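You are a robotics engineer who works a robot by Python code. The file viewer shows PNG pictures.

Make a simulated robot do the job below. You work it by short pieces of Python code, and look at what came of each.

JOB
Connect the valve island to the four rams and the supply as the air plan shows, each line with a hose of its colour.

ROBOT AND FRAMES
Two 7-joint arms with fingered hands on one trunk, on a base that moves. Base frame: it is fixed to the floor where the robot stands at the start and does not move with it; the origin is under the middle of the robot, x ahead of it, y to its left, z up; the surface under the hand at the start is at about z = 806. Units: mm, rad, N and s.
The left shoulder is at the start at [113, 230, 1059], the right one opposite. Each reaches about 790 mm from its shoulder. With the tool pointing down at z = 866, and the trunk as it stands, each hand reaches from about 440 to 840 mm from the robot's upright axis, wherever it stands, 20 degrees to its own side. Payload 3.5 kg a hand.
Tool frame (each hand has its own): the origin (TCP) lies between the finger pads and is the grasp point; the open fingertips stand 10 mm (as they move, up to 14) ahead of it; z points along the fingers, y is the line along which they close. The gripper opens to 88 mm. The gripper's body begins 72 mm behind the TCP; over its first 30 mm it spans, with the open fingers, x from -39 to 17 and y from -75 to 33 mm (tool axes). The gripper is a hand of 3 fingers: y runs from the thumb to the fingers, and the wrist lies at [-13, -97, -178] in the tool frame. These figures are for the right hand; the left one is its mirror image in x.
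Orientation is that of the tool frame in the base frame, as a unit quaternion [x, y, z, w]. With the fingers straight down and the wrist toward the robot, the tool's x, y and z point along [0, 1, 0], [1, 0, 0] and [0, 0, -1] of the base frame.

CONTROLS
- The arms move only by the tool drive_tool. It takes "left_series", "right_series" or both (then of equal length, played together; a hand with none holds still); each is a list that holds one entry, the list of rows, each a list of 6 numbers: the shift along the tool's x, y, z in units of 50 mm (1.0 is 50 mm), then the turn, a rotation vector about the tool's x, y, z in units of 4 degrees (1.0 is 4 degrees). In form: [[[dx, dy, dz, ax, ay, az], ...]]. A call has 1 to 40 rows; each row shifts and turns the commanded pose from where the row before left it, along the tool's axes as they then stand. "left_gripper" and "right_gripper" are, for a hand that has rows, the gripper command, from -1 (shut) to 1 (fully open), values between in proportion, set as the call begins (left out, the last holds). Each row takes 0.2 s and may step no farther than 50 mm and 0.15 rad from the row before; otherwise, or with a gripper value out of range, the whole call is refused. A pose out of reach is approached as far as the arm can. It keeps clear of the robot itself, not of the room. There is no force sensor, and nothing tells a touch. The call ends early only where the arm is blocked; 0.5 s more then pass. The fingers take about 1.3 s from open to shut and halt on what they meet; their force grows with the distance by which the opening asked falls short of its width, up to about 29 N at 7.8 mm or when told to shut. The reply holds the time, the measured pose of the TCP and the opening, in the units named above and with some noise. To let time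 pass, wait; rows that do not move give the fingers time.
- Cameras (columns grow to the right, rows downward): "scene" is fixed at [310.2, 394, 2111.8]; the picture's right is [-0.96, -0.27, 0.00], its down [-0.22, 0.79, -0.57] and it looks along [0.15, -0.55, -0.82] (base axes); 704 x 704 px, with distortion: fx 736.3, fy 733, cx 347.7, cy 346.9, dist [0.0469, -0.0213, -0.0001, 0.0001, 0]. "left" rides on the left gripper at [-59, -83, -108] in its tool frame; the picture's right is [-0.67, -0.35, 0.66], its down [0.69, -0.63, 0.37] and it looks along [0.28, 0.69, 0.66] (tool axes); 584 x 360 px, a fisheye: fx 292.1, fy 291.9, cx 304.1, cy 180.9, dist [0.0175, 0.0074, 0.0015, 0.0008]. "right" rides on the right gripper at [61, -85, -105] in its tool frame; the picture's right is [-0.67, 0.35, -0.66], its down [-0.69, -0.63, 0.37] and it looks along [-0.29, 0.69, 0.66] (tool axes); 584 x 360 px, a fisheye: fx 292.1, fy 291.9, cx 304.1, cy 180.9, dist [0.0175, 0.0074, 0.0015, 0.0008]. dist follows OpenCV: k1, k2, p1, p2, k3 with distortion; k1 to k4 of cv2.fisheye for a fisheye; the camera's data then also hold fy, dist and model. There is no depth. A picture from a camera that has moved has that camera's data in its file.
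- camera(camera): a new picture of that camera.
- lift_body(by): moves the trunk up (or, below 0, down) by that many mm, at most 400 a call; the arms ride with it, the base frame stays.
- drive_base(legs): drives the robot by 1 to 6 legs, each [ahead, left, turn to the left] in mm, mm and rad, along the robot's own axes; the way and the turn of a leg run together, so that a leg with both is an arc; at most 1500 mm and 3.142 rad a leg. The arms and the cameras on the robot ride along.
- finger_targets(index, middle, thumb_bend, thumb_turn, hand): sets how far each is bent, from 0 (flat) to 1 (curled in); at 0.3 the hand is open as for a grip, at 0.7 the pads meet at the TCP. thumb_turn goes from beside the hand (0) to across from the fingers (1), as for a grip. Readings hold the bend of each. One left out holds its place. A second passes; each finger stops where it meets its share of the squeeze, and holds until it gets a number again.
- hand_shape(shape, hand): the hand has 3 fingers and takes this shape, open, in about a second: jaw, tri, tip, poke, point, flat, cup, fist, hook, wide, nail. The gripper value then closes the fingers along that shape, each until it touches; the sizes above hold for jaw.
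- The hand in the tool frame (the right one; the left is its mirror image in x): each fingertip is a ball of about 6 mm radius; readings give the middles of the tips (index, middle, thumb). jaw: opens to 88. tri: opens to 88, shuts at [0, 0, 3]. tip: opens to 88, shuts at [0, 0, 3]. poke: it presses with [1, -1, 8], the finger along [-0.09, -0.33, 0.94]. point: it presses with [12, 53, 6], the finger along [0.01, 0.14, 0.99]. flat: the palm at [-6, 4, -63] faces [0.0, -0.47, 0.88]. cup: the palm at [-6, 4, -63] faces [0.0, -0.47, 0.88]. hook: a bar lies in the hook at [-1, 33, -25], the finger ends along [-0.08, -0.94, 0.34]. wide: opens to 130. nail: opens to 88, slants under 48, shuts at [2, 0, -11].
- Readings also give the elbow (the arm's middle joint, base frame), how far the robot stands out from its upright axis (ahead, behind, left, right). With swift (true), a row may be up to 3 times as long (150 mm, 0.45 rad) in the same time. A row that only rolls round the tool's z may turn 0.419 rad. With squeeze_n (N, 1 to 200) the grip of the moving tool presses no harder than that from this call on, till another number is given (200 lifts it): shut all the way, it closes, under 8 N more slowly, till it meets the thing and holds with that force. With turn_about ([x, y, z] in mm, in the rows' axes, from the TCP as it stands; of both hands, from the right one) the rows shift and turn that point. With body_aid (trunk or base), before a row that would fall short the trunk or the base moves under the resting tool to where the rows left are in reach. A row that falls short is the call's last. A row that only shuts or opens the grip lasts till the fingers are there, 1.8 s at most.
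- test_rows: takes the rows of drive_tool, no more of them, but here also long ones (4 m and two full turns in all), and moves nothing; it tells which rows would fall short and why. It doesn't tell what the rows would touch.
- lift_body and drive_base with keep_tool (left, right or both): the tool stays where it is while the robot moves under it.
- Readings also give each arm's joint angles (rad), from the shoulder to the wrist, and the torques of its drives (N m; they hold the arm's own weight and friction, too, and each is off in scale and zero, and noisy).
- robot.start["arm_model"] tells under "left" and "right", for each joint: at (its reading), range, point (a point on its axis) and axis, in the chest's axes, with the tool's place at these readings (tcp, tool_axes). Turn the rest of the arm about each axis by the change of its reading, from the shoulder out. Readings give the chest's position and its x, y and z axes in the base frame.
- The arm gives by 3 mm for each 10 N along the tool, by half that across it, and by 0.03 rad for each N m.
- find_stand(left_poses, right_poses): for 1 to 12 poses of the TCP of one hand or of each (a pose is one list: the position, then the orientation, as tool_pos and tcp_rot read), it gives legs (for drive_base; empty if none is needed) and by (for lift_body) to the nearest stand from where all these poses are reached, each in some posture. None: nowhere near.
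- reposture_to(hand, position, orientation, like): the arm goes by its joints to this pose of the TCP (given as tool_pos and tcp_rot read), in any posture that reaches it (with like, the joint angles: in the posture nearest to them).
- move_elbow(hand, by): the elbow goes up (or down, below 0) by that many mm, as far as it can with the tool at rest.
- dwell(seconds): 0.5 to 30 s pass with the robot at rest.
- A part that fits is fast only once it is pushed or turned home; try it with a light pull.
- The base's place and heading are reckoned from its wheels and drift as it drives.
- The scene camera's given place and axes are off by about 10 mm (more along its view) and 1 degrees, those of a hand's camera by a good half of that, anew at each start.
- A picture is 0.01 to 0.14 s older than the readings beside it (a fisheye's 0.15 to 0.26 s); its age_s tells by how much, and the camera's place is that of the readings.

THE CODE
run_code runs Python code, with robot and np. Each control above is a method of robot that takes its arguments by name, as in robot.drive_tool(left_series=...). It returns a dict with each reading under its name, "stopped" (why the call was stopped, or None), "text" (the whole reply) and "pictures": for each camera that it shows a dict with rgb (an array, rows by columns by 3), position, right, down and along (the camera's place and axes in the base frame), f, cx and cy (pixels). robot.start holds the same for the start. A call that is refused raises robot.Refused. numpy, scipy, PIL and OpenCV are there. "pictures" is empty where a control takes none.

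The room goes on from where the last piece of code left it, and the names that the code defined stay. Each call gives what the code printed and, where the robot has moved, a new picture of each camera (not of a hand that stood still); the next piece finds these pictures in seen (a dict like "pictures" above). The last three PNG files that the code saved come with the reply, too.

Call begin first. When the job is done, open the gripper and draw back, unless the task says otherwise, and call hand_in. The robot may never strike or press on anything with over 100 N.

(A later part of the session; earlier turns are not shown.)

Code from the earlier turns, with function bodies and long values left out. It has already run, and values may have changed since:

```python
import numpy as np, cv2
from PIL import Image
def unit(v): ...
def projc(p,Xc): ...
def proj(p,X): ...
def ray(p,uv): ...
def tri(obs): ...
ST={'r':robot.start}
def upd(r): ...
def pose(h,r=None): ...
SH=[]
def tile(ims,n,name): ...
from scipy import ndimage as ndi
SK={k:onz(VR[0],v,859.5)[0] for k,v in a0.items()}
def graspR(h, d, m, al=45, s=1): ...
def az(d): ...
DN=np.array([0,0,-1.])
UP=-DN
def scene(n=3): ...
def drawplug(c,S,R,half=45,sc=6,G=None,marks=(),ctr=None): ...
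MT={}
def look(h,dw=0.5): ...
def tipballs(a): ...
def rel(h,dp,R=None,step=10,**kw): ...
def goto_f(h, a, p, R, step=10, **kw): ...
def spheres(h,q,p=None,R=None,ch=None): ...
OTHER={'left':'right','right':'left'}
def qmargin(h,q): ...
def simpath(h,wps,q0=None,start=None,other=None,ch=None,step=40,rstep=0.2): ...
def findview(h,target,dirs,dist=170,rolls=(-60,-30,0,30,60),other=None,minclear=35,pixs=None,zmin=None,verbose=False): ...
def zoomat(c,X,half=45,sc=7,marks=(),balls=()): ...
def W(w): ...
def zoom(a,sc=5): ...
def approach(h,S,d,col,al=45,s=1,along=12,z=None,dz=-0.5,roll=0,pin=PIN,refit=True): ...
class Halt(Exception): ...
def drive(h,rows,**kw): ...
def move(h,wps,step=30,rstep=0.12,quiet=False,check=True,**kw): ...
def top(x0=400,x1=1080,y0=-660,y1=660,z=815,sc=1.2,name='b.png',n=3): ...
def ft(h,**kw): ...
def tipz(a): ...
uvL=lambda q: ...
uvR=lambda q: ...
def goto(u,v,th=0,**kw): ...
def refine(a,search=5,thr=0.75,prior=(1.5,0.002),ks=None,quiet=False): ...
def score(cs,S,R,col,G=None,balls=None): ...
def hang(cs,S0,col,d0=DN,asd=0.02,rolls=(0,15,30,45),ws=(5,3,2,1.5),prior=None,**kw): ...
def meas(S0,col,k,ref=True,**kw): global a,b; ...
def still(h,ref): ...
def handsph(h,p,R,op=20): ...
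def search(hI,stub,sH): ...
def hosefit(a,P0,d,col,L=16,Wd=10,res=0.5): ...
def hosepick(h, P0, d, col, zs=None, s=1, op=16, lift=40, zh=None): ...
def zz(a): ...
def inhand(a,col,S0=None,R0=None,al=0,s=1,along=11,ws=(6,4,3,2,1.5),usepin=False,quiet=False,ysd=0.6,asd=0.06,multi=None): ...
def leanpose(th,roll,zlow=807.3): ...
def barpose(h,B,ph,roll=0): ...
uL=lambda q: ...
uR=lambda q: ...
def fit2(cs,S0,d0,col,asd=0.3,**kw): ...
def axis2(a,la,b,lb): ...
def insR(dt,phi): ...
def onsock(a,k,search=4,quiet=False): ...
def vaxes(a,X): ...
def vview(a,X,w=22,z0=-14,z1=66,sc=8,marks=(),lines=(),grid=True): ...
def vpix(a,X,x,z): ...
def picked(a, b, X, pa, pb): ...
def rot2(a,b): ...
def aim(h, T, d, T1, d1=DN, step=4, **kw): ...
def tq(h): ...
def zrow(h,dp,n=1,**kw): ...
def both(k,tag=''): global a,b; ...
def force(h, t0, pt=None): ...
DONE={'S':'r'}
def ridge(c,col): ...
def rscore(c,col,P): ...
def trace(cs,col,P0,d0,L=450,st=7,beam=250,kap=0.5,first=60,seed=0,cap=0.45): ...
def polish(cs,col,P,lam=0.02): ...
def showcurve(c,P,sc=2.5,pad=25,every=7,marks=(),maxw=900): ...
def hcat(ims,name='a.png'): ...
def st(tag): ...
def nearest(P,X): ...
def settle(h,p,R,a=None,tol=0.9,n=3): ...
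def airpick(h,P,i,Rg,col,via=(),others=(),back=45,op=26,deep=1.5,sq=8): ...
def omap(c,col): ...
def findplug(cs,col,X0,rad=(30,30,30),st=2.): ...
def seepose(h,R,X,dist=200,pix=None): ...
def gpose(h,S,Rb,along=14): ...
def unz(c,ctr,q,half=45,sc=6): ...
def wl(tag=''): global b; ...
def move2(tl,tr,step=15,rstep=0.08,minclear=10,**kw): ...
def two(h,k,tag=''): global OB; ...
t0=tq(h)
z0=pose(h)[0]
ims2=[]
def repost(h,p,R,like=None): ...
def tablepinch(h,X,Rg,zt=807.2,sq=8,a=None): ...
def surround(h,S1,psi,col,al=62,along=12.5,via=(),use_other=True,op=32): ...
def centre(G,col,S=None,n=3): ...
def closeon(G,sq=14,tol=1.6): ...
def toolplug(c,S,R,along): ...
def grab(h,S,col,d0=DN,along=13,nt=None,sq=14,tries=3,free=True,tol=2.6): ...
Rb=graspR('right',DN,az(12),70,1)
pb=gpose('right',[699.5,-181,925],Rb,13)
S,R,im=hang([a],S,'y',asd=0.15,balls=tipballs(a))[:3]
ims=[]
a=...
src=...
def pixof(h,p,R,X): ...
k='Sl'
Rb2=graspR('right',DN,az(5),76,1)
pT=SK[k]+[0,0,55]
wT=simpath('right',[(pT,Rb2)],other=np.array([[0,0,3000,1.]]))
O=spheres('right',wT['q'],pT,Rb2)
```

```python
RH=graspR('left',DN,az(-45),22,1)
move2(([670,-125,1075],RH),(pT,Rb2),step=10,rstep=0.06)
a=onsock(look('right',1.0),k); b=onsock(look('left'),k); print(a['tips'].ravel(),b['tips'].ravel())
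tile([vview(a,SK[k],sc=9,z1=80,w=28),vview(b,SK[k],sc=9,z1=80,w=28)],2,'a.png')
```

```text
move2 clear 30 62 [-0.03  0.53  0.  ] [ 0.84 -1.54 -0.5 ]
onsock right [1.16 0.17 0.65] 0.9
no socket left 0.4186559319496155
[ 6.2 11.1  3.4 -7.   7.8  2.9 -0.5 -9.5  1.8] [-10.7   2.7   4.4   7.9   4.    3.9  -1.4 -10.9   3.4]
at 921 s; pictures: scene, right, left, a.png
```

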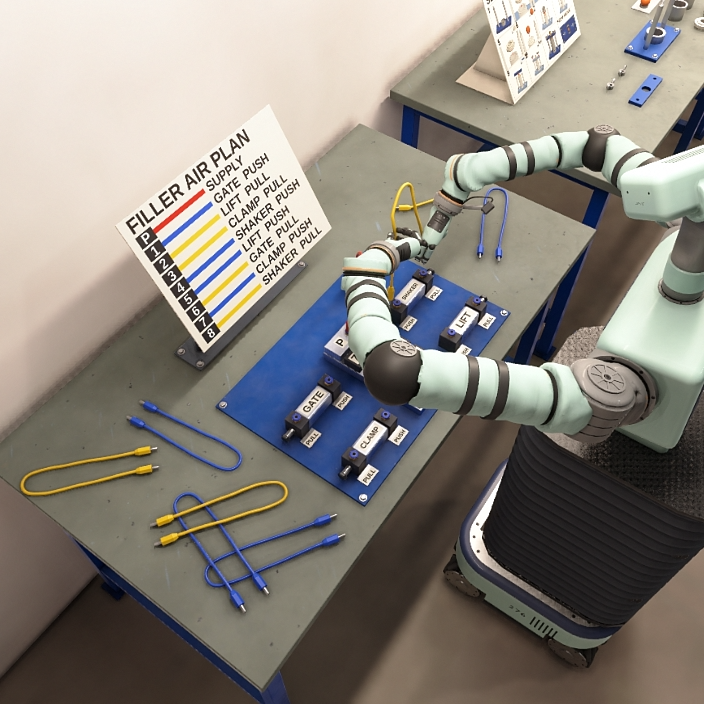

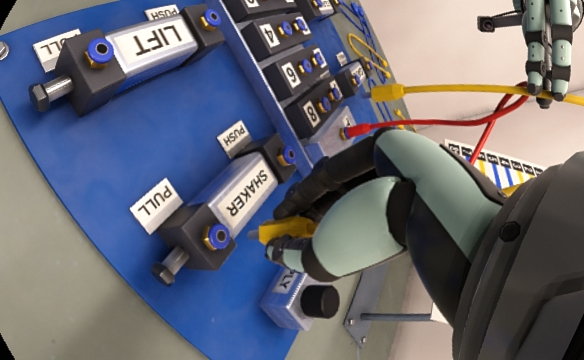

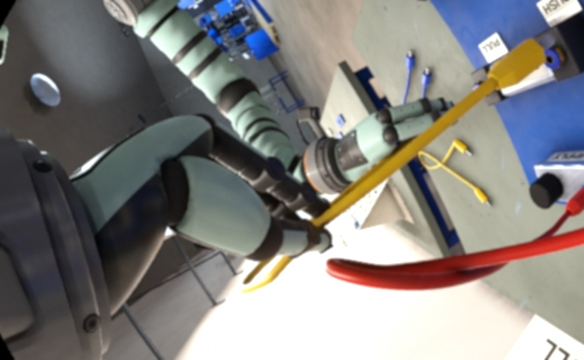

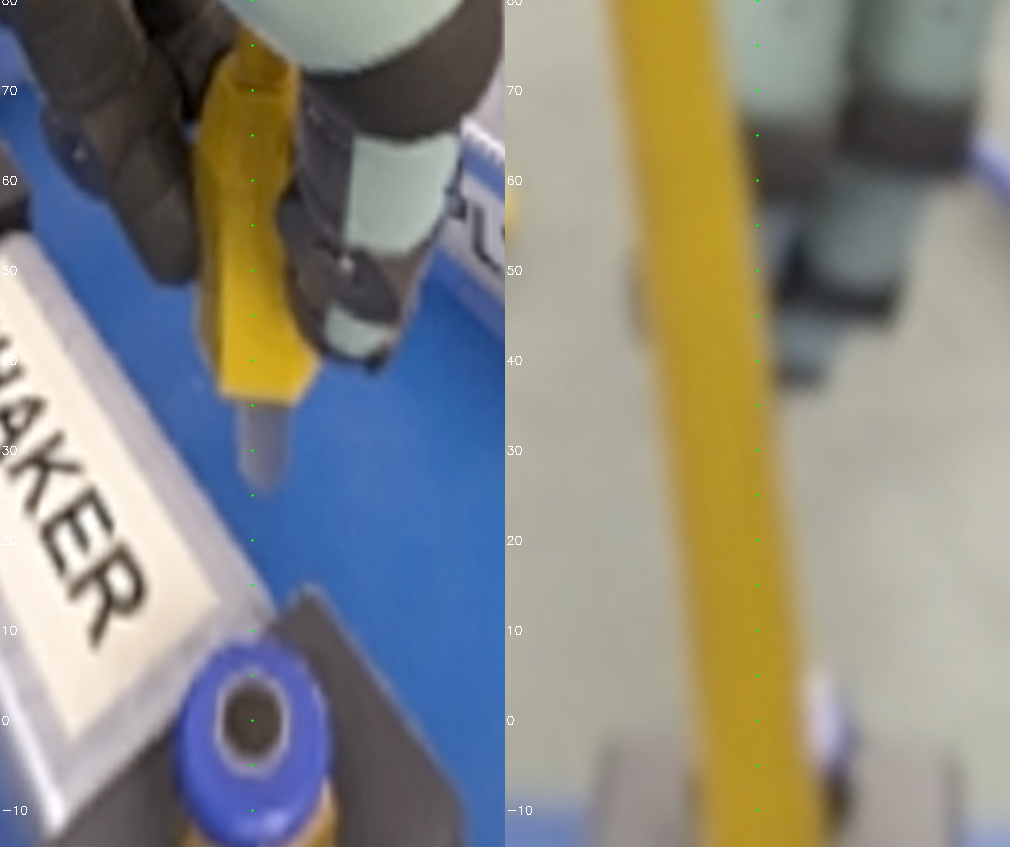

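```python
rel('left',[-35,0,0],step=12,quiet=True)
b=onsock(look('left',1.0),k,search=5); a=onsock(look('right'),k); print(a['tips'].ravel(),b['tips'].ravel())
tile([vview(a,SK[k],sc=9,z1=80,w=28),vview(b,SK[k],sc=9,z1=80,w=28)],2,'a.png')
```

```text
no socket left 0.5932187438011169
onsock right [1.18 0.19 0.67] 0.89
[ 7.6 10.3  2.9 -6.9  7.9  4.4 -0.7 -9.7  3.7] [-10.7   2.7   4.4   7.9   4.    3.9  -1.4 -10.9   3.4]
at 924 s; pictures: scene, left, a.png
```

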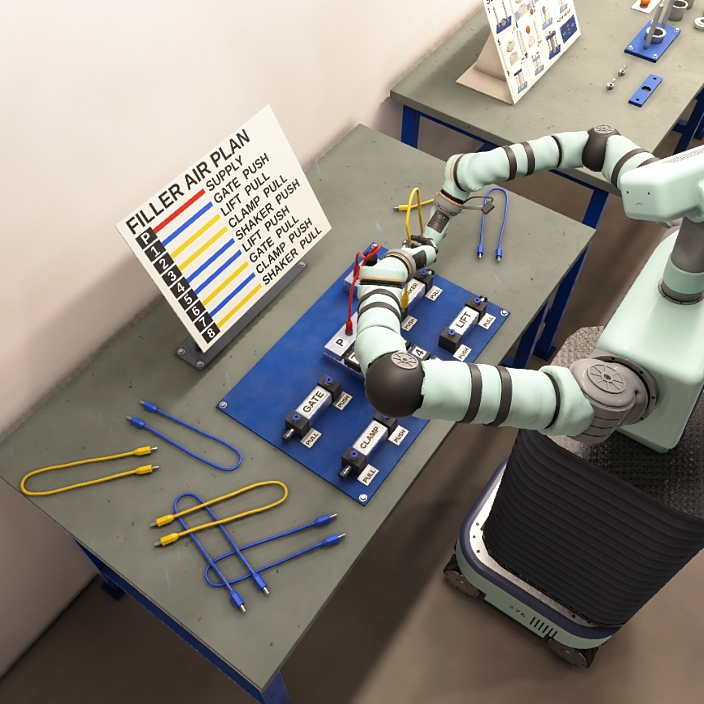

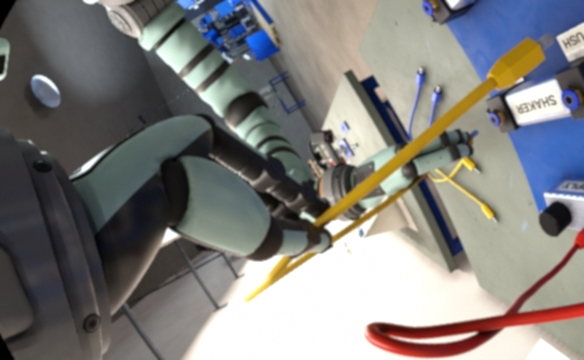

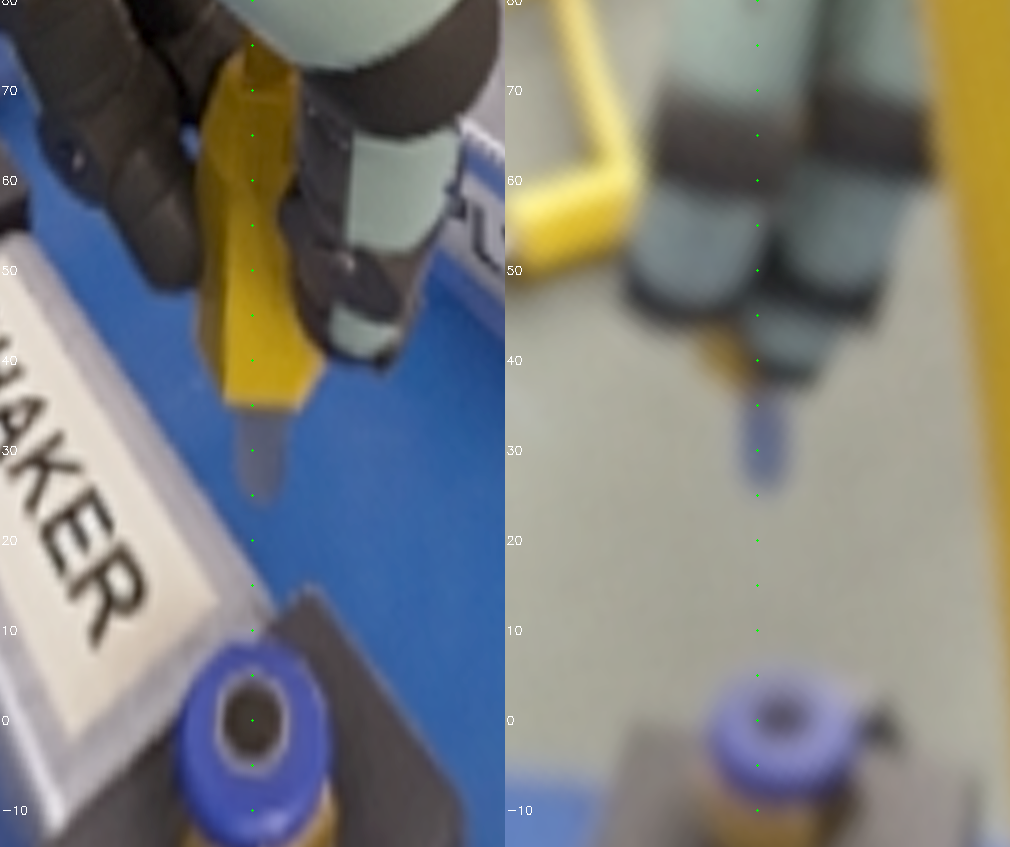

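```python
src='''
def onsockxz(a,k,x,z):
    # the hole is seen at (x,z) of the upright view
    v=ray(a,vpix(a,SK[k],x,z))[0]; e=SK[k]-a['position']; e=e-v*(e@v); q=dict(a); q['position']=a['position']+e; q['fp']=a['fp']+e; return q,e
def circ(c):
    t=c['tips']; A=2*(t[1:,:2]-t[0,:2]); r=(t[1:,:2]**2).sum(1)-(t[0,:2]**2).sum(); return np.r_[np.linalg.solve(A,r),t[:,2].mean()]
def own_axis(c,X,pa,B=None,C=None):
    # B: ball centre if known. pa=(xb,zb,xr,zr) ball centre and centre of the tail face
    r=ray(c,np.array([vpix(c,X,pa[0],pa[1]),vpix(c,X,pa[2],pa[3])])); n=unit(np.cross(r[0],r[1])); o=c['position']
    Cw=c['fp']+c['fR']@(circ(c) if C is None else C); off=(Cw-o)@n; Cw=Cw-n*off
    def mk(t):
        Bp=o+t*r[0]; d=unit(Bp-Cw); s=np.linalg.lstsq(np.c_[r[1],d],Bp-o,rcond=None)[0][1]; return Bp,d,s
    ts=np.linalg.norm(Cw-o)+np.arange(5,45,0.1); t=ts[np.argmin([abs(mk(t)[2]-41.0) for t in ts])]; Bm,dm,_=mk(t)
    print('mono tip',Bm+2.8*dm-X,'d',dm,'centre off plane %.1f'%off)
    if B is None: return Bm+2.8*dm,dm
    Bp,d,s=mk((B-o)@r[0]); print('stereo tip',B+2.8*d-X,'d',d,'length %.1f'%s); return B+2.8*d,d
'''
open('lib30.py','w').write(src); exec(src)
pb_=vpix(b,SK[k],0.9,28.5); b2,e=onsockxz(b,k,2.8,0.4); print(e)
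pa=(0.8,27.8,1.8,72.5); B,res=tri([(a,vpix(a,SK[k],*pa[:2])),(b2,pb_)]); print(B-SK[k],res,circ(a))
T,d=own_axis(a,SK[k],pa,B); Tt=a['fR'].T@(T-a['fp']); dt=a['fR'].T@d; print(Tt,dt)
```

```text
[ 2.72  0.7  -0.27]
[ 1.21 -0.12 27.35] [ 0.34  0.33 -0.01 -0.83] [1.69 1.03 3.67]
mono tip [-0.35 -1.59 26.23] d [-0.1  -0.08 -0.99] centre off plane 0.6
stereo tip [ 1.07 -0.18 24.55] d [-0.05 -0.02 -1.  ] length 43.4
[ 9.85  0.88 29.61] [ 0.29 -0.02  0.96]
at 924 s; pictures: none, as the robot has not moved
```

```python
h='right'; OB=b2
aim(h,T-(a['fp']-pose(h)[0]),d,SK[k]+[0,0,6]-(a['fp']-pose(h)[0]))
a=onsock(look(h),k); OB=still('left',OB)
tile([vview(a,SK[k],sc=10),vview(OB,SK[k],sc=10)],2,'a.png')
print(a['fp']+a['fR']@Tt-SK[k],a['fR']@dt,a['tips'].ravel())
```

```text
onsock right [ 1.83 -0.35  0.88] 0.86
[-0.53 -0.4   6.38] [-0.  0. -1.] [ 7.6 10.3  2.9 -6.9  7.9  4.4  0.2 -9.8  2.3]
at 926 s; pictures: scene, right, a.png
```

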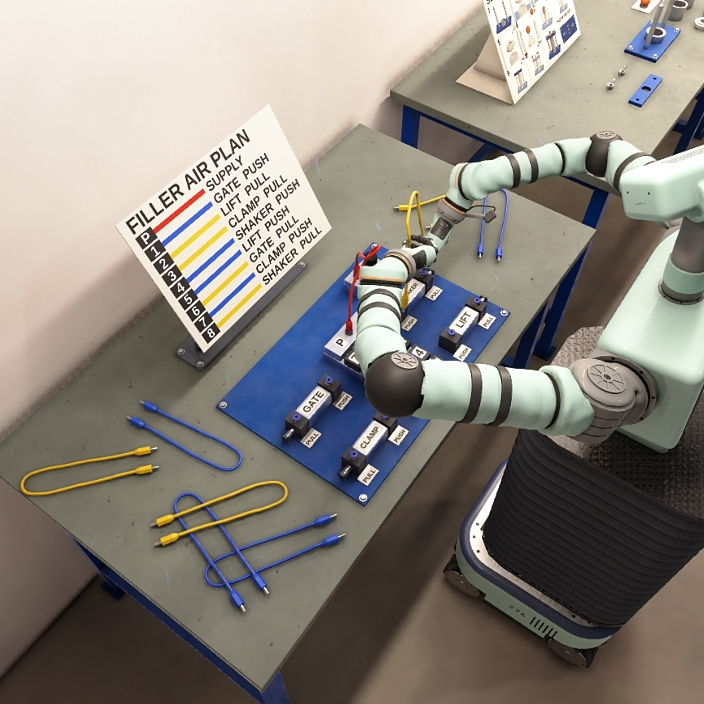

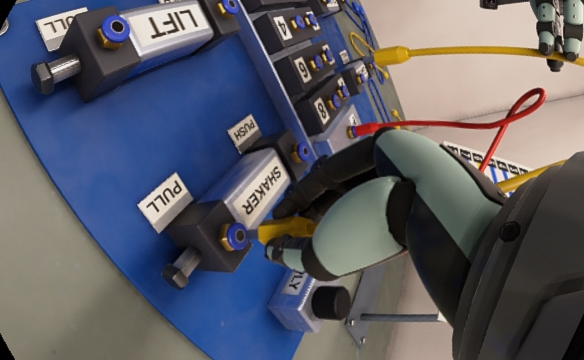

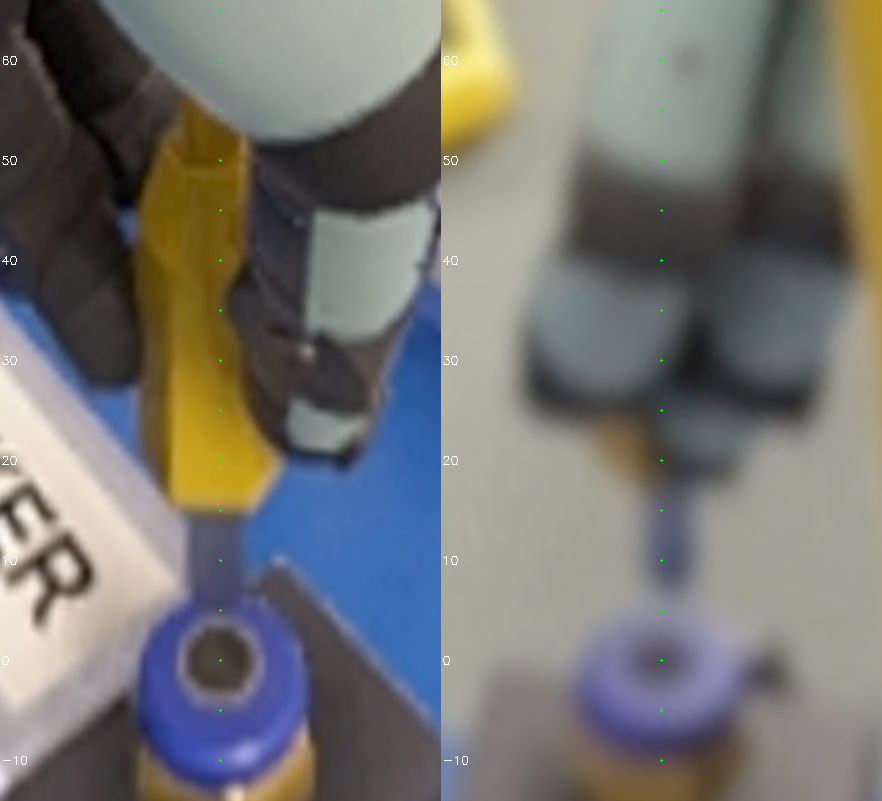

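```python
src='''
def two(h,k,tag=''):
    global OB
    o=OTHER[h]; c=onsock(look(h,0.5),k,quiet=True); F=force(h,t0)
    print(tag,'dp',pose(h)[0]-z0,'F',F.round(1),c['tips'].ravel())
    ims.append(vview(c,SK[k],z1=48,w=16,sc=6))
    if OB is not None: OB=still(o,OB); ims2.append(vview(OB,SK[k],z1=48,w=16,sc=6))
    return c,F
def enter(h,k,height,lat=(0,0)):
    global t0,z0,ims,ims2
    ims=[]; ims2=[]; t0=tq(h); z0=pose(h)[0]
    zrow(h,[lat[0],lat[1],-(height+3)],5); c,F=two(h,k,'in 3')
    if F[2]>4.5: tile(ims+ims2,len(ims),'a.png'); raise Halt('resistance at the mouth')
    zrow(h,[0,0,-3.5],2); F=force(h,t0)
    if F[2]>6.5: two(h,k); tile(ims+ims2,len(ims),'a.png'); raise Halt('resistance early')
    zrow(h,[0,0,-3.5],2); c,F=two(h,k,'in 9')
    if F[2]>9: tile(ims+ims2,len(ims),'a.png'); raise Halt('resistance early')
def home(h,k,sq=24,fmax=26,release=True,op=30):
    zrow(h,[0,0,-2.5],2,grip=-1,squeeze_n=sq); tot=0; snap=False; Fp=force(h,t0)[2]; zp=pose(h)[0][2]; log=[]
    for i in range(8):
        zrow(h,[0,0,-3],2); upd(robot.dwell(seconds=0.5)); F=force(h,t0); z=pose(h)[0][2]; log.append((round(z-z0[2],1),round(F[2],1)))
        if zp-z>2.4 and F[2]<Fp+1.5 and Fp>7: snap=True
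        Fp=F[2]; zp=z
        if F[2]>fmax or (snap and F[2]>21): break
    print('press',[(float(a),float(b)) for a,b in log],'snap',snap); c,F=two(h,k,'pressed'); zp=pose(h)[0][2]
    zrow(h,[F[0]*0.3,F[1]*0.3,F[2]/1.95],4); upd(robot.dwell(seconds=0.5)); F=force(h,t0)
    zrow(h,[0,0,max(0,(F[2]+7)/1.95)],2); c,F=two(h,k,'pull'); ok=F[2]<-4 and pose(h)[0][2]-zp<4.5
    zrow(h,[0,0,F[2]/2.2],2)
    if release and ok:
        drive(h,[[0]*6]*2,grip=W(op),squeeze_n=200); two(h,k,'open')
    tile(ims+ims2,len(ims),'a.png'); print('HOLDS' if ok else 'NOT CONFIRMED'); return ok
'''
open('lib31.py','w').write(src); exec(src)
enter('right','Sl',6.4,lat=(0.5,0.1)); ok=home('right','Sl')
```

```text
in 3 dp [  0.7   -0.17 -10.4 ] F [ 0.8  0.6 -0.1] [ 6.8 11.5  3.5 -6.8  7.6  3.8  0.2 -9.8  2.3]
in 9 dp [  1.12  -0.44 -13.8 ] F [0.1 1.  5.4] [ 6.8 11.5  3.5 -6.8  7.6  3.8  0.2 -9.8  2.3]
press [(-18.7, 11.5), (-18.7, 16.7), (-19.7, 20.5), (-21.7, 22.4), (-24.3, 23.2)] snap True
pressed dp [  3.21   0.55 -24.  ] F [ 4.2 -1.9 22.5] [ 8.4  9.9  3.7 -7.7  0.3  1.1 -4.  -5.6  1.3]
pull dp [  5.77   0.54 -19.9 ] F [10.8  4.8 -4.5] [ 8.  10.8  4.4 -7.8  0.   0.6 -0.9 -2.   1.6]
open dp [  2.92  -0.41 -18.  ] F [ 0.2 -0.1  0.3] [  7.2  21.6   2.8  -6.1  20.8   2.5   0.6 -21.6   1.9]
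HOLDS
at 945 s; pictures: scene, right, a.png
```

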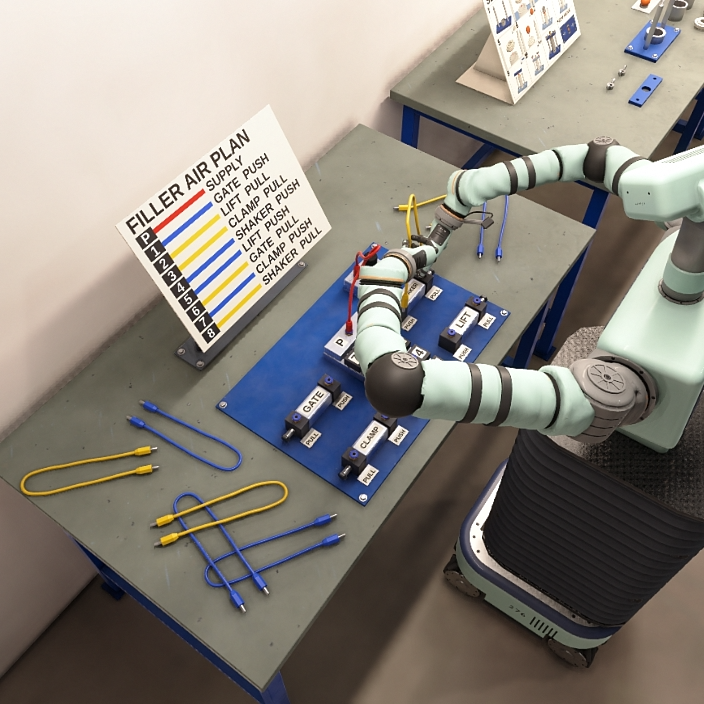

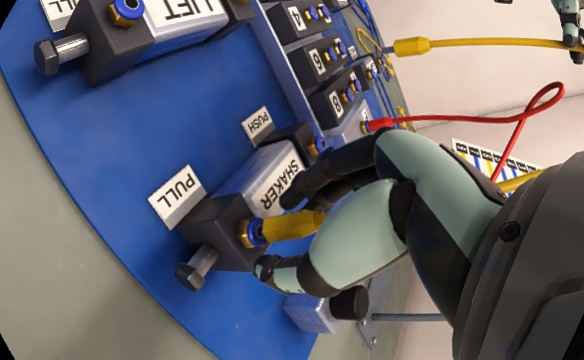

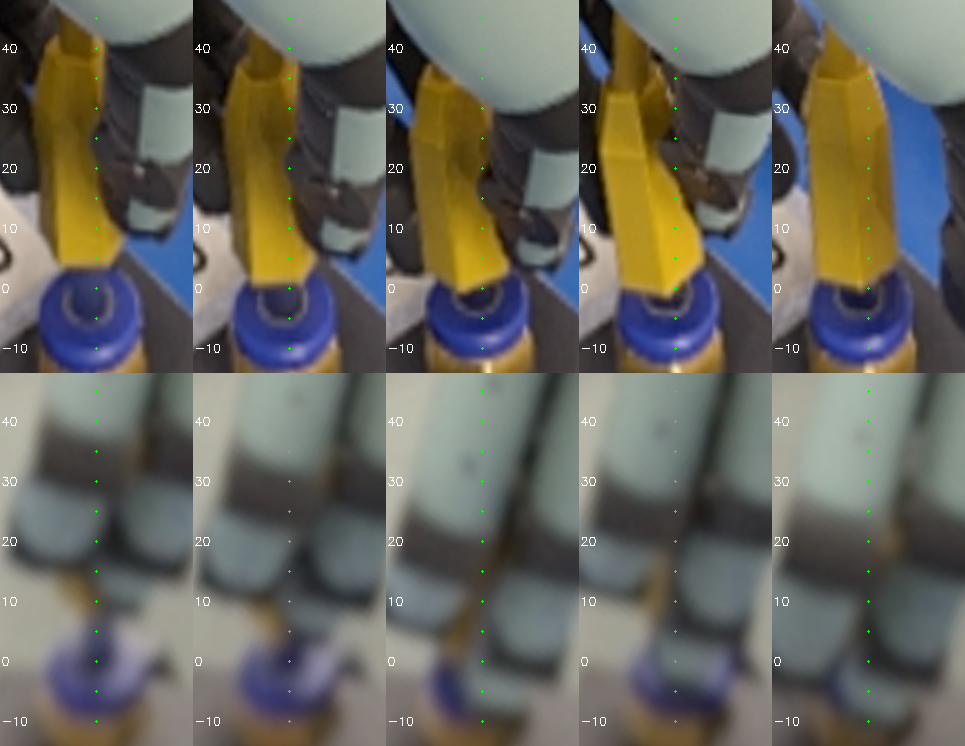

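```python
src='''
def gap(c,k,col):
    X=SK[k]; e,v=vaxes(c,X); zs=np.arange(14,-14,-0.2); o=omap(c,col); r=c['position']-X; tn=r[2]/np.hypot(*r[:2])
    pr=np.mean([ndi.map_coordinates(o,proj(c,X+x*e+zs[:,None]*UP)[:,::-1].T,order=1) for x in (-1.5,0,1.5)],0)
    th=0.5*np.percentile(pr,85); i=np.where(pr>th)[0]
    return float(zs[i[-1]]+6.9*tn) if len(i) else None
def regrip(h,k,psi,zh=19.5,al=88,sq=26,op=26):
    global t0,z0,ims,ims2
    sg=1 if h=='right' else -1; Rv=graspR(h,DN,az(psi),al,1); VC=np.array([0.6*sg,-0.2,3.])
    drive(h,[[0]*6]*2,grip=W(op),squeeze_n=200); c=onsock(look(h),k,quiet=True); pg=SK[k]+[0,0,zh]-Rv@VC
    goto_f(h,c,pg,Rv,step=4,rstep=0.06,quiet=True)
    for i in range(3):
        c=onsock(look(h),k,quiet=True); e=pg-c['fp']
        if np.linalg.norm(e[:2])<0.7 and abs(e[2])<1.5: break
        zrow(h,e,1)
    print('regrip err',-e); ims=[vview(c,SK[k],z1=48,w=16,sc=6)]; ims2=[]
    if OB is not None: ims2.append(vview(still(OTHER[h],OB),SK[k],z1=48,w=16,sc=6))
    t0=tq(h); z0=pose(h)[0]; drive(h,[[0]*6],grip=-1,squeeze_n=sq); return two(h,k,'shut')
def home(h,k,col,fmax=30,release=True,op=30):
    log=[]; g=9
    for i in range(9):
        F=force(h,t0); zrow(h,[F[0]*0.25,F[1]*0.25,-3],2); c=onsock(look(h),k,quiet=True); F=force(h,t0); g=gap(c,k,col); log.append('%.1f/%.0fN/%s'%(pose(h)[0][2]-z0[2],F[2],'%.1f'%g if g is not None else '-'))
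        if F[2]>fmax or pose(h)[0][2]-z0[2]<-10 or (F[2]>20 and pose(h)[0][2]-z0[2]<-4.5 and (col=='b' or (g is not None and g<1.2))): break
    print('press dz/F/gap',log); c,F=two(h,k,'pressed'); zp=pose(h)[0][2]
    zrow(h,[0,0,F[2]/1.95],4); upd(robot.dwell(seconds=0.5)); F=force(h,t0)
    zrow(h,[0,0,max(0,(F[2]+7)/1.95)],2); c,F=two(h,k,'pull')
    zrow(h,[0,0,F[2]/2.2],2)
    if release:
        drive(h,[[0]*6]*2,grip=W(op),squeeze_n=200); c,F=two(h,k,'open'); print('gap',gap(c,k,col))
    tile(ims+ims2,len(ims),'a.png')
'''
open('lib32.py','w').write(src); exec(src)
print('gap now',gap(onsock(look('right'),'Sl',quiet=True),'Sl','y'))
regrip('right','Sl',5); home('right','Sl','y')
```

```text
gap now -7.564656431798514
regrip err [0.51 0.18 0.58]
shut dp [ 1.05 -1.1   1.  ] F [3.9 1.1 0.1] [ 8.9  7.8  3.7 -6.5  6.1  3.3  3.4 -7.8  1.6]
press dz/F/gap ['0.6/6N/5.0', '0.8/13N/5.0', '0.3/17N/5.1', '-2.5/22N/6.4', '-13.1/3N/0.0']
pressed dp [ -0.44   0.05 -12.9 ] F [4.8 6.1 4.1] [ 6.   9.1  4.2 -8.8 -7.2 -3.9 13.1 10.4 -6.3]
pull dp [ -0.28  -0.1  -11.  ] F [ 2.3  5.9 -5.8] [ 5.1  9.4  3.4 -8.3 -6.5 -4.3 12.1 10.2 -6.3]
open dp [ -0.77  -2.52 -12.4 ] F [0.7 0.3 1.1] [  7.8  21.2   3.1  -7.   21.3   3.2  -0.3 -22.3   2.8]
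gap -0.9978817063569778
at 964 s; pictures: scene, right, a.png
```

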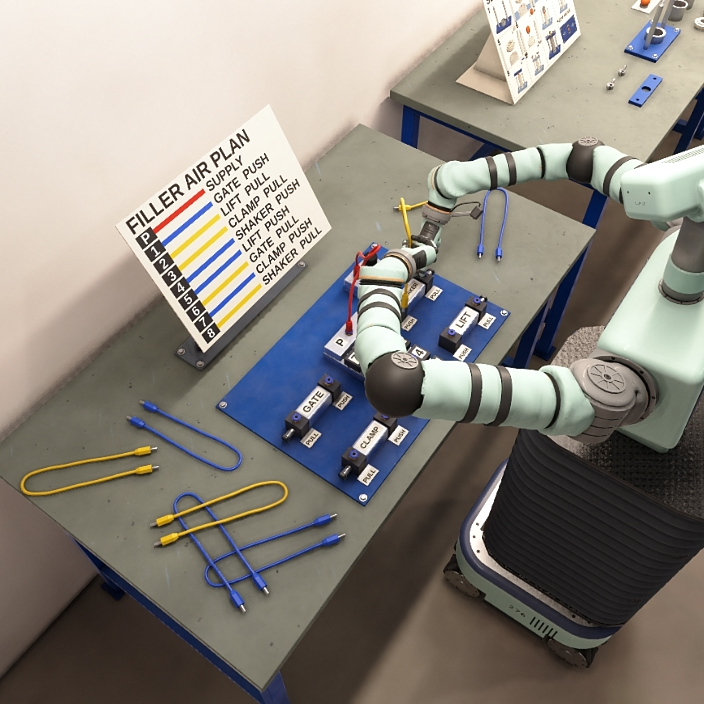

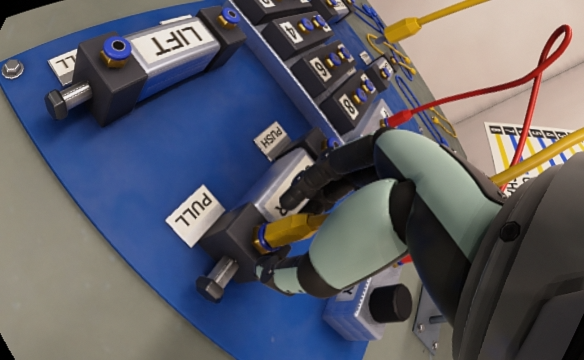

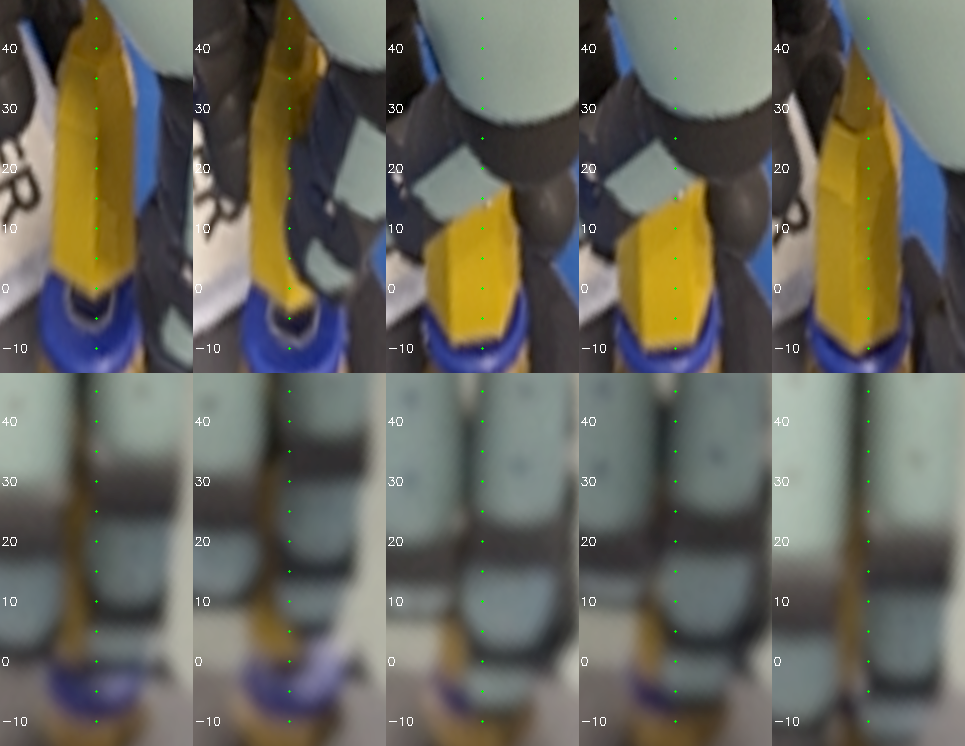

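```python
src='''
def leave(h,psi,up=35,back=60):
    p,R=pose(h); m=az(psi)
    move(h,[(p+[0,0,12],R),(p-0.45*back*m+[0,0,0.6*up],R),(p-back*m+[0,0,up],R)],step=12,quiet=True)
'''
open('lib33.py','w').write(src); exec(src)
leave('right',5)
Rb=graspR('right',DN,az(10),55,1)
move('right',[([630,-270,925],Rb)],step=15,quiet=True)
a=onsock(look('right'),'Sl'); OB=still('left',OB); print(gap(a,'Sl','y'),gap(OB,'Sl','y'))
tile([vview(a,SK['Sl'],sc=8,z1=48),vview(OB,SK['Sl'],sc=8,z1=48)],2,'a.png')
```

```text
no socket right 0.4934462904930115
-8.941866665801452 -8.738921249756679
at 968 s; pictures: scene, right, a.png
```

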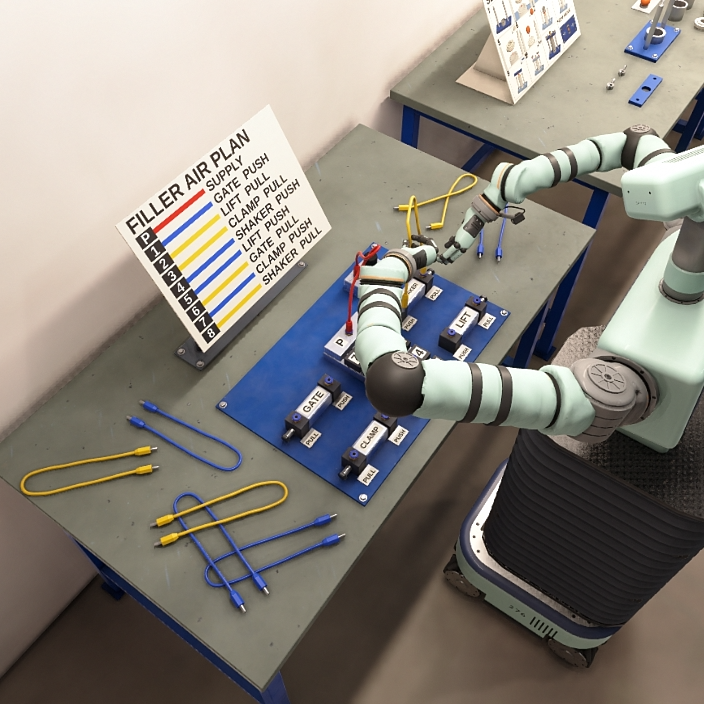

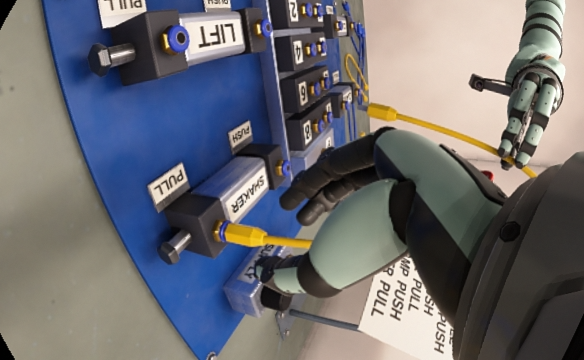

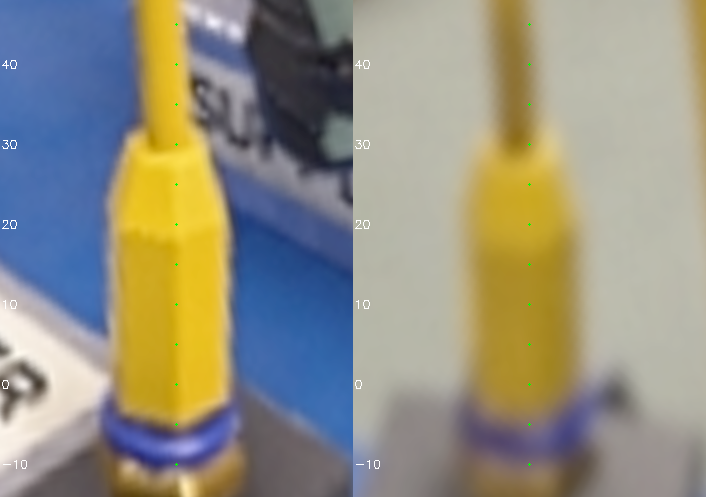

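```python
DONE['Sl']='y'
src=open('lib32.py').read().replace("th=0.5*np.percentile(pr,85); i=np.where(pr>th)[0]\n    return float(zs[i[-1]]+6.9*tn) if len(i) else None","th=0.5*np.percentile(pr[:25],50); i=np.where(pr<th)[0]\n    return float(zs[i[0]]+6.9*tn) if len(i) else None")
open('lib32.py','w').write(src); exec(src); print(gap(a,'Sl','y'),gap(OB,'Sl','y'))
b=look('left'); Ps=trace([a,b],'y',b['fp']+b['fR']@[-14,-3,4],b['fR']@[-1,0,0.2],L=100,first=30); L_=(Ps-b['fp'])@b['fR']; print(L_[::2].round(0))
dS=unit(L_[4]-L_[0])
def Hpose(psiH,slant,azs):
    dH=np.cos(np.radians(slant))*DN+np.sin(np.radians(slant))*az(azs)
    R=graspR('left',dH,az(psiH),0,1); return R@rot2(dS,np.array([-1.,0,0])),dH
for psiH in [-60,-80]:
  for psi in [-10,-30]:
    RH,dH=Hpose(psiH,35,psi+180); pos=np.array([670,-60,1110.]); w=simpath('left',[(pos,RH)]); O=spheres('left',w['q'],pos,RH)
    S=pos+118*unit(dH+0.2*DN)+[0,0,-30]; Rb=graspR('right',DN,az(psi),82,1); pb=gpose('right',S,Rb,13)
    w2=simpath('right',[(pb-60*az(psi),Rb),(pb,Rb)],other=O); print(psiH,psi,S.round(0),w,w2)
```

```text
-0.14186666580148444 1.461078750243284
[[ -16.   -4.    4.]
 [ -30.   -6.    4.]
 [ -44.   -8.    3.]
 [ -57.  -10.    4.]
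 [ -71.  -10.    5.]
 [ -85.  -11.    6.]
 [ -99.  -11.    7.]
 [-113.  -12.    9.]]
-60 -10 [613. -50. 977.] {'err': 0.0, 'margin': 0.78, 'env': 152.15, 'other': 140.27, 'q': array([ 1.54,  1.05, -1.56,  1.33, -0.  ,  1.42, -0.04])} {'err': 0.0, 'margin': 0.51, 'env': 88.95, 'other': 7.59, 'q': array([ 1.49,  0.48, -1.09,  1.57,  1.68, -1.24,  0.27])}
-60 -30 [620. -31. 977.] {'err': 0.0, 'margin': 0.82, 'env': 142.5, 'other': 146.75, 'q': array([ 1.68,  1.04, -1.68,  1.29, -0.13,  1.45,  0.01])} {'err': 0.0, 'margin': 0.5, 'env': 86.5, 'other': -2.03, 'q': array([ 1.51,  0.39, -1.1 ,  1.57,  1.44, -1.38,  0.78])}
-80 -10 [613. -50. 977.] {'err': 0.0, 'margin': 0.81, 'env': 101.86, 'other': 136.73, 'q': array([ 1.46,  0.8 , -1.47,  0.92, -0.27,  2.01, -0.22])} {'err': 0.0, 'margin': 0.51, 'env': 88.95, 'other': 13.0, 'q': array([ 1.49,  0.48, -1.09,  1.57,  1.68, -1.24,  0.27])}
-80 -30 [620. -31. 977.] {'err': 0.01, 'margin': 0.69, 'env': 83.79, 'other': 136.36, 'q': array([ 1.56,  0.75, -1.53,  0.79, -0.47,  2.18, -0.24])} {'err': 0.0, 'margin': 0.5, 'env': 86.5, 'other': 7.59, 'q': array([ 1.51,  0.39, -1.1 ,  1.57,  1.44, -1.38,  0.78])}
at 969 s; pictures: scene
```

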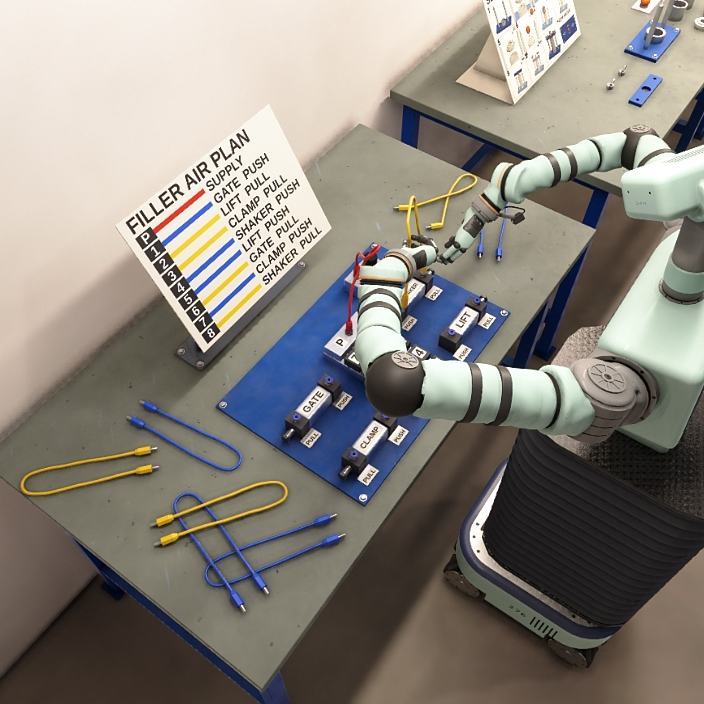

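```python
for psiH,psi,sl,azs in [(-70,0,55,180),(-70,0,55,195),(-60,10,55,205),(-70,-15,60,185),(-55,10,65,205)]:
    RH,dH=Hpose(psiH,sl,azs); pos=np.array([690,-40,1100.]); w=simpath('left',[(pos,RH)]); O=spheres('left',w['q'],pos,RH)
    S=pos+118*unit(dH+0.22*DN)+[0,0,-30]; Rb=graspR('right',DN,az(psi),82,1); pb=gpose('right',S,Rb,13)
    w2=simpath('right',[(pb-60*az(psi),Rb),(pb,Rb)],other=O); print(psiH,psi,sl,azs,S.round(0),w,w2['other'],w2['margin'])
Pr_=trace([a,look('left'),scene(1)],'r',SK['P']+[0,0,32],UP,L=260,first=15); print(Pr_[::4].round(0))
```

```text
-70 0 55 180 [605. -40. 988.] {'err': 0.0, 'margin': 0.79, 'env': 118.42, 'other': 136.17, 'q': array([ 1.38,  0.86, -1.46,  0.99, -0.  ,  1.81,  0.1 ])} 40.11 0.52
-70 0 55 195 [608. -62. 988.] {'err': 0.0, 'margin': 0.77, 'env': 105.88, 'other': 136.26, 'q': array([ 1.28,  0.93, -1.39,  1.19,  0.2 ,  1.6 , -0.03])} 51.91 0.52
-60 10 55 205 [613. -76. 988.] {'err': 0.0, 'margin': 0.74, 'env': 105.22, 'other': 136.07, 'q': array([ 1.22,  1.02, -1.33,  1.39,  0.38,  1.34, -0.12])} 51.91 0.54
-70 -15 60 185 [600. -48. 995.] {'err': 0.0, 'margin': 0.77, 'env': 116.36, 'other': 133.78, 'q': array([ 1.33,  0.89, -1.42,  1.08,  0.11,  1.7 ,  0.14])} 57.8 0.49
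-55 10 65 205 [ 603.  -81. 1002.] {'err': 0.0, 'margin': 0.73, 'env': 103.3, 'other': 133.76, 'q': array([ 1.18,  1.04, -1.31,  1.47,  0.52,  1.23, -0.03])} 63.05 0.52
[[ 705.  -10.  893.]
 [ 697.    1.  918.]
 [ 687.   15.  939.]
 [ 676.   30.  960.]
 [ 667.   43.  983.]
 [ 672.   35. 1009.]
 [ 676.   26. 1035.]
 [ 678.   12. 1059.]
 [ 682.   -2. 1083.]
 [ 688.  -14. 1107.]]
at 969 s; pictures: scene
```

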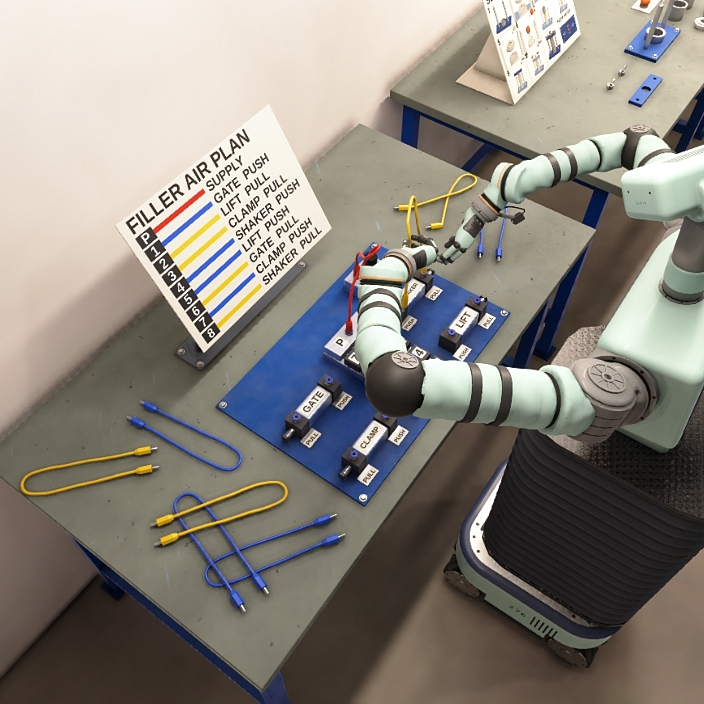

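```python
RH,dH=Hpose(-65,55,195); pos=np.array([680,-50,1110.])
move('left',[(pos,RH)],step=12,rstep=0.07)
S0=pos+118*unit(dH+0.22*DN)+[0,0,-30]; psi=0; Rb=graspR('right',DN,az(psi),82,1)
move('right',[([570,-230,980],None),(gpose('right',S0,Rb)+[-45,-55,25],Rb)],step=25,grip=W(30),squeeze_n=200)
a=look('right',1.0); b=look('left'); print(b['tips'].ravel())
S,s=findplug([a,b],'y',S0,(30,30,30),st=2); S1,R1,info=hang([a,b],S,'y')[:3]; print(S0,S,s,S1,info['rms'],info['n'])
hcat([drawplug(c,S1,R1,half=60,sc=4) for c in [a,b]])
```

```text
left at [ 680.22  -50.19 1110.2 ] err [ 0.22 -0.19  0.2 ] rot 0.4 w 0.0 margin 1.04
right at [ 553.06 -126.38 1038.6 ] err [ 0.27  0.06 -0.77] rot 0.4 w 31.7 margin 0.57
[-10.7   2.7   4.4   7.5   1.2   4.5  -0.4 -10.4   3.5]
[598.14 -71.94 997.89] [608.14 -61.94 987.89] 0.7139251828193665 [609.6  -61.51 991.15] 0.44952905271337884 [26, 58]
at 977 s; pictures: scene, right, left, a.png
```

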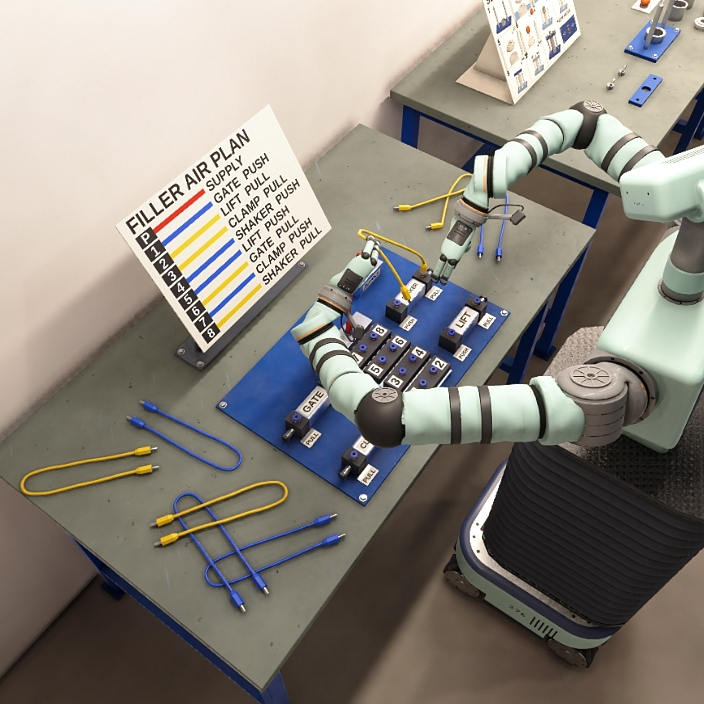

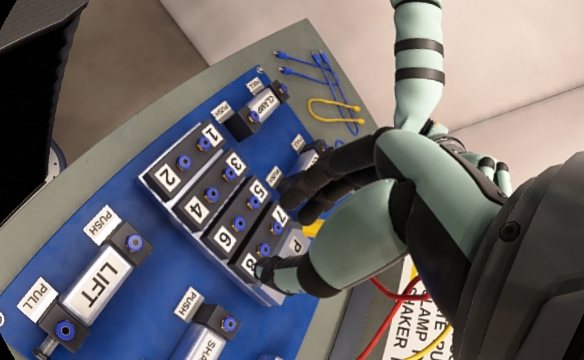

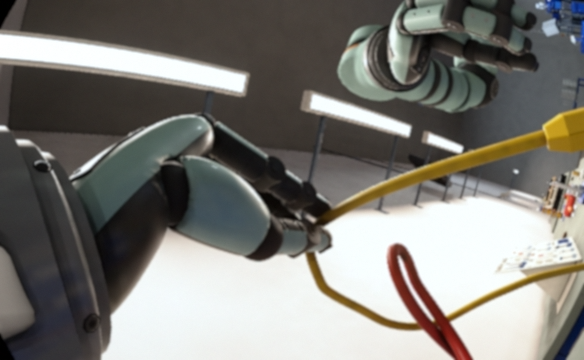

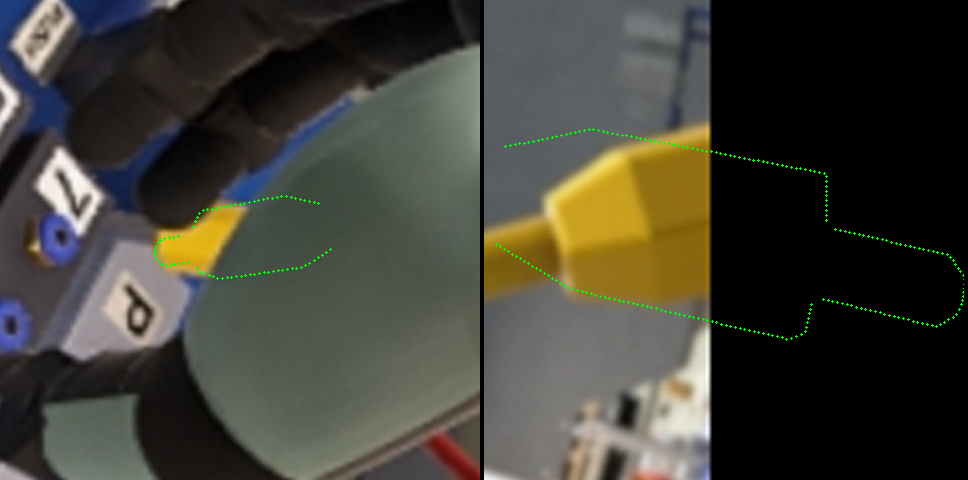

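```python
RH,dH=Hpose(-65,36,190); pos=np.array([675,-55,1115.])
rel('right',[-20,-40,-30],step=20,quiet=True)
move('left',[(pos,RH)],step=12,rstep=0.07)
d0=np.cos(np.radians(24))*DN+np.sin(np.radians(24))*az(190); S0=pos+118*unit(dH+0.15*DN)+30*d0; print(S0)
Rb=graspR('right',d0,az(5),64,1); pv=seepose('right',Rb,S0-10*d0,200,pix=(215,190))
move('right',[(pv+[-30,-40,0],Rb),(pv+[-15,0,0],Rb)],step=25)
a=look('right',1.0); b=look('left'); print(b['tips'].ravel())
Ps=trace([a,b,scene(1)],'y',b['fp']+b['fR']@[-14,-3,4],b['fR']@[-1,0,0.2],L=135,first=30); print(Ps[::3].round(0))
hcat([showcurve(a,Ps),showcurve(b,Ps)])
```

```text
left at [ 673.94  -54.54 1115.5 ] err [-1.06  0.46  0.5 ] rot 0.3 w 0.0 margin 1.04
[602.26 -67.83 986.99]
Traceback (most recent call last):
  File "code171", line 6, in <module>
    move('right',[(pv+[-30,-40,0],Rb),(pv+[-15,0,0],Rb)],step=25)
    ~~~~^^^^^^^^^^^^^^^^^^^^^^^^^^^^^^^^^^^^^^^^^^^^^^^^^^^^^^^^^
Halt: sim: {'err': 0.0, 'margin': 0.61, 'env': 168.72, 'other': 2.81, 'q': array([ 1.58,  0.5 , -1.  ,  1.32,  2.18, -1.5 , -0.13])}
at 979 s; pictures: scene, right, left
```

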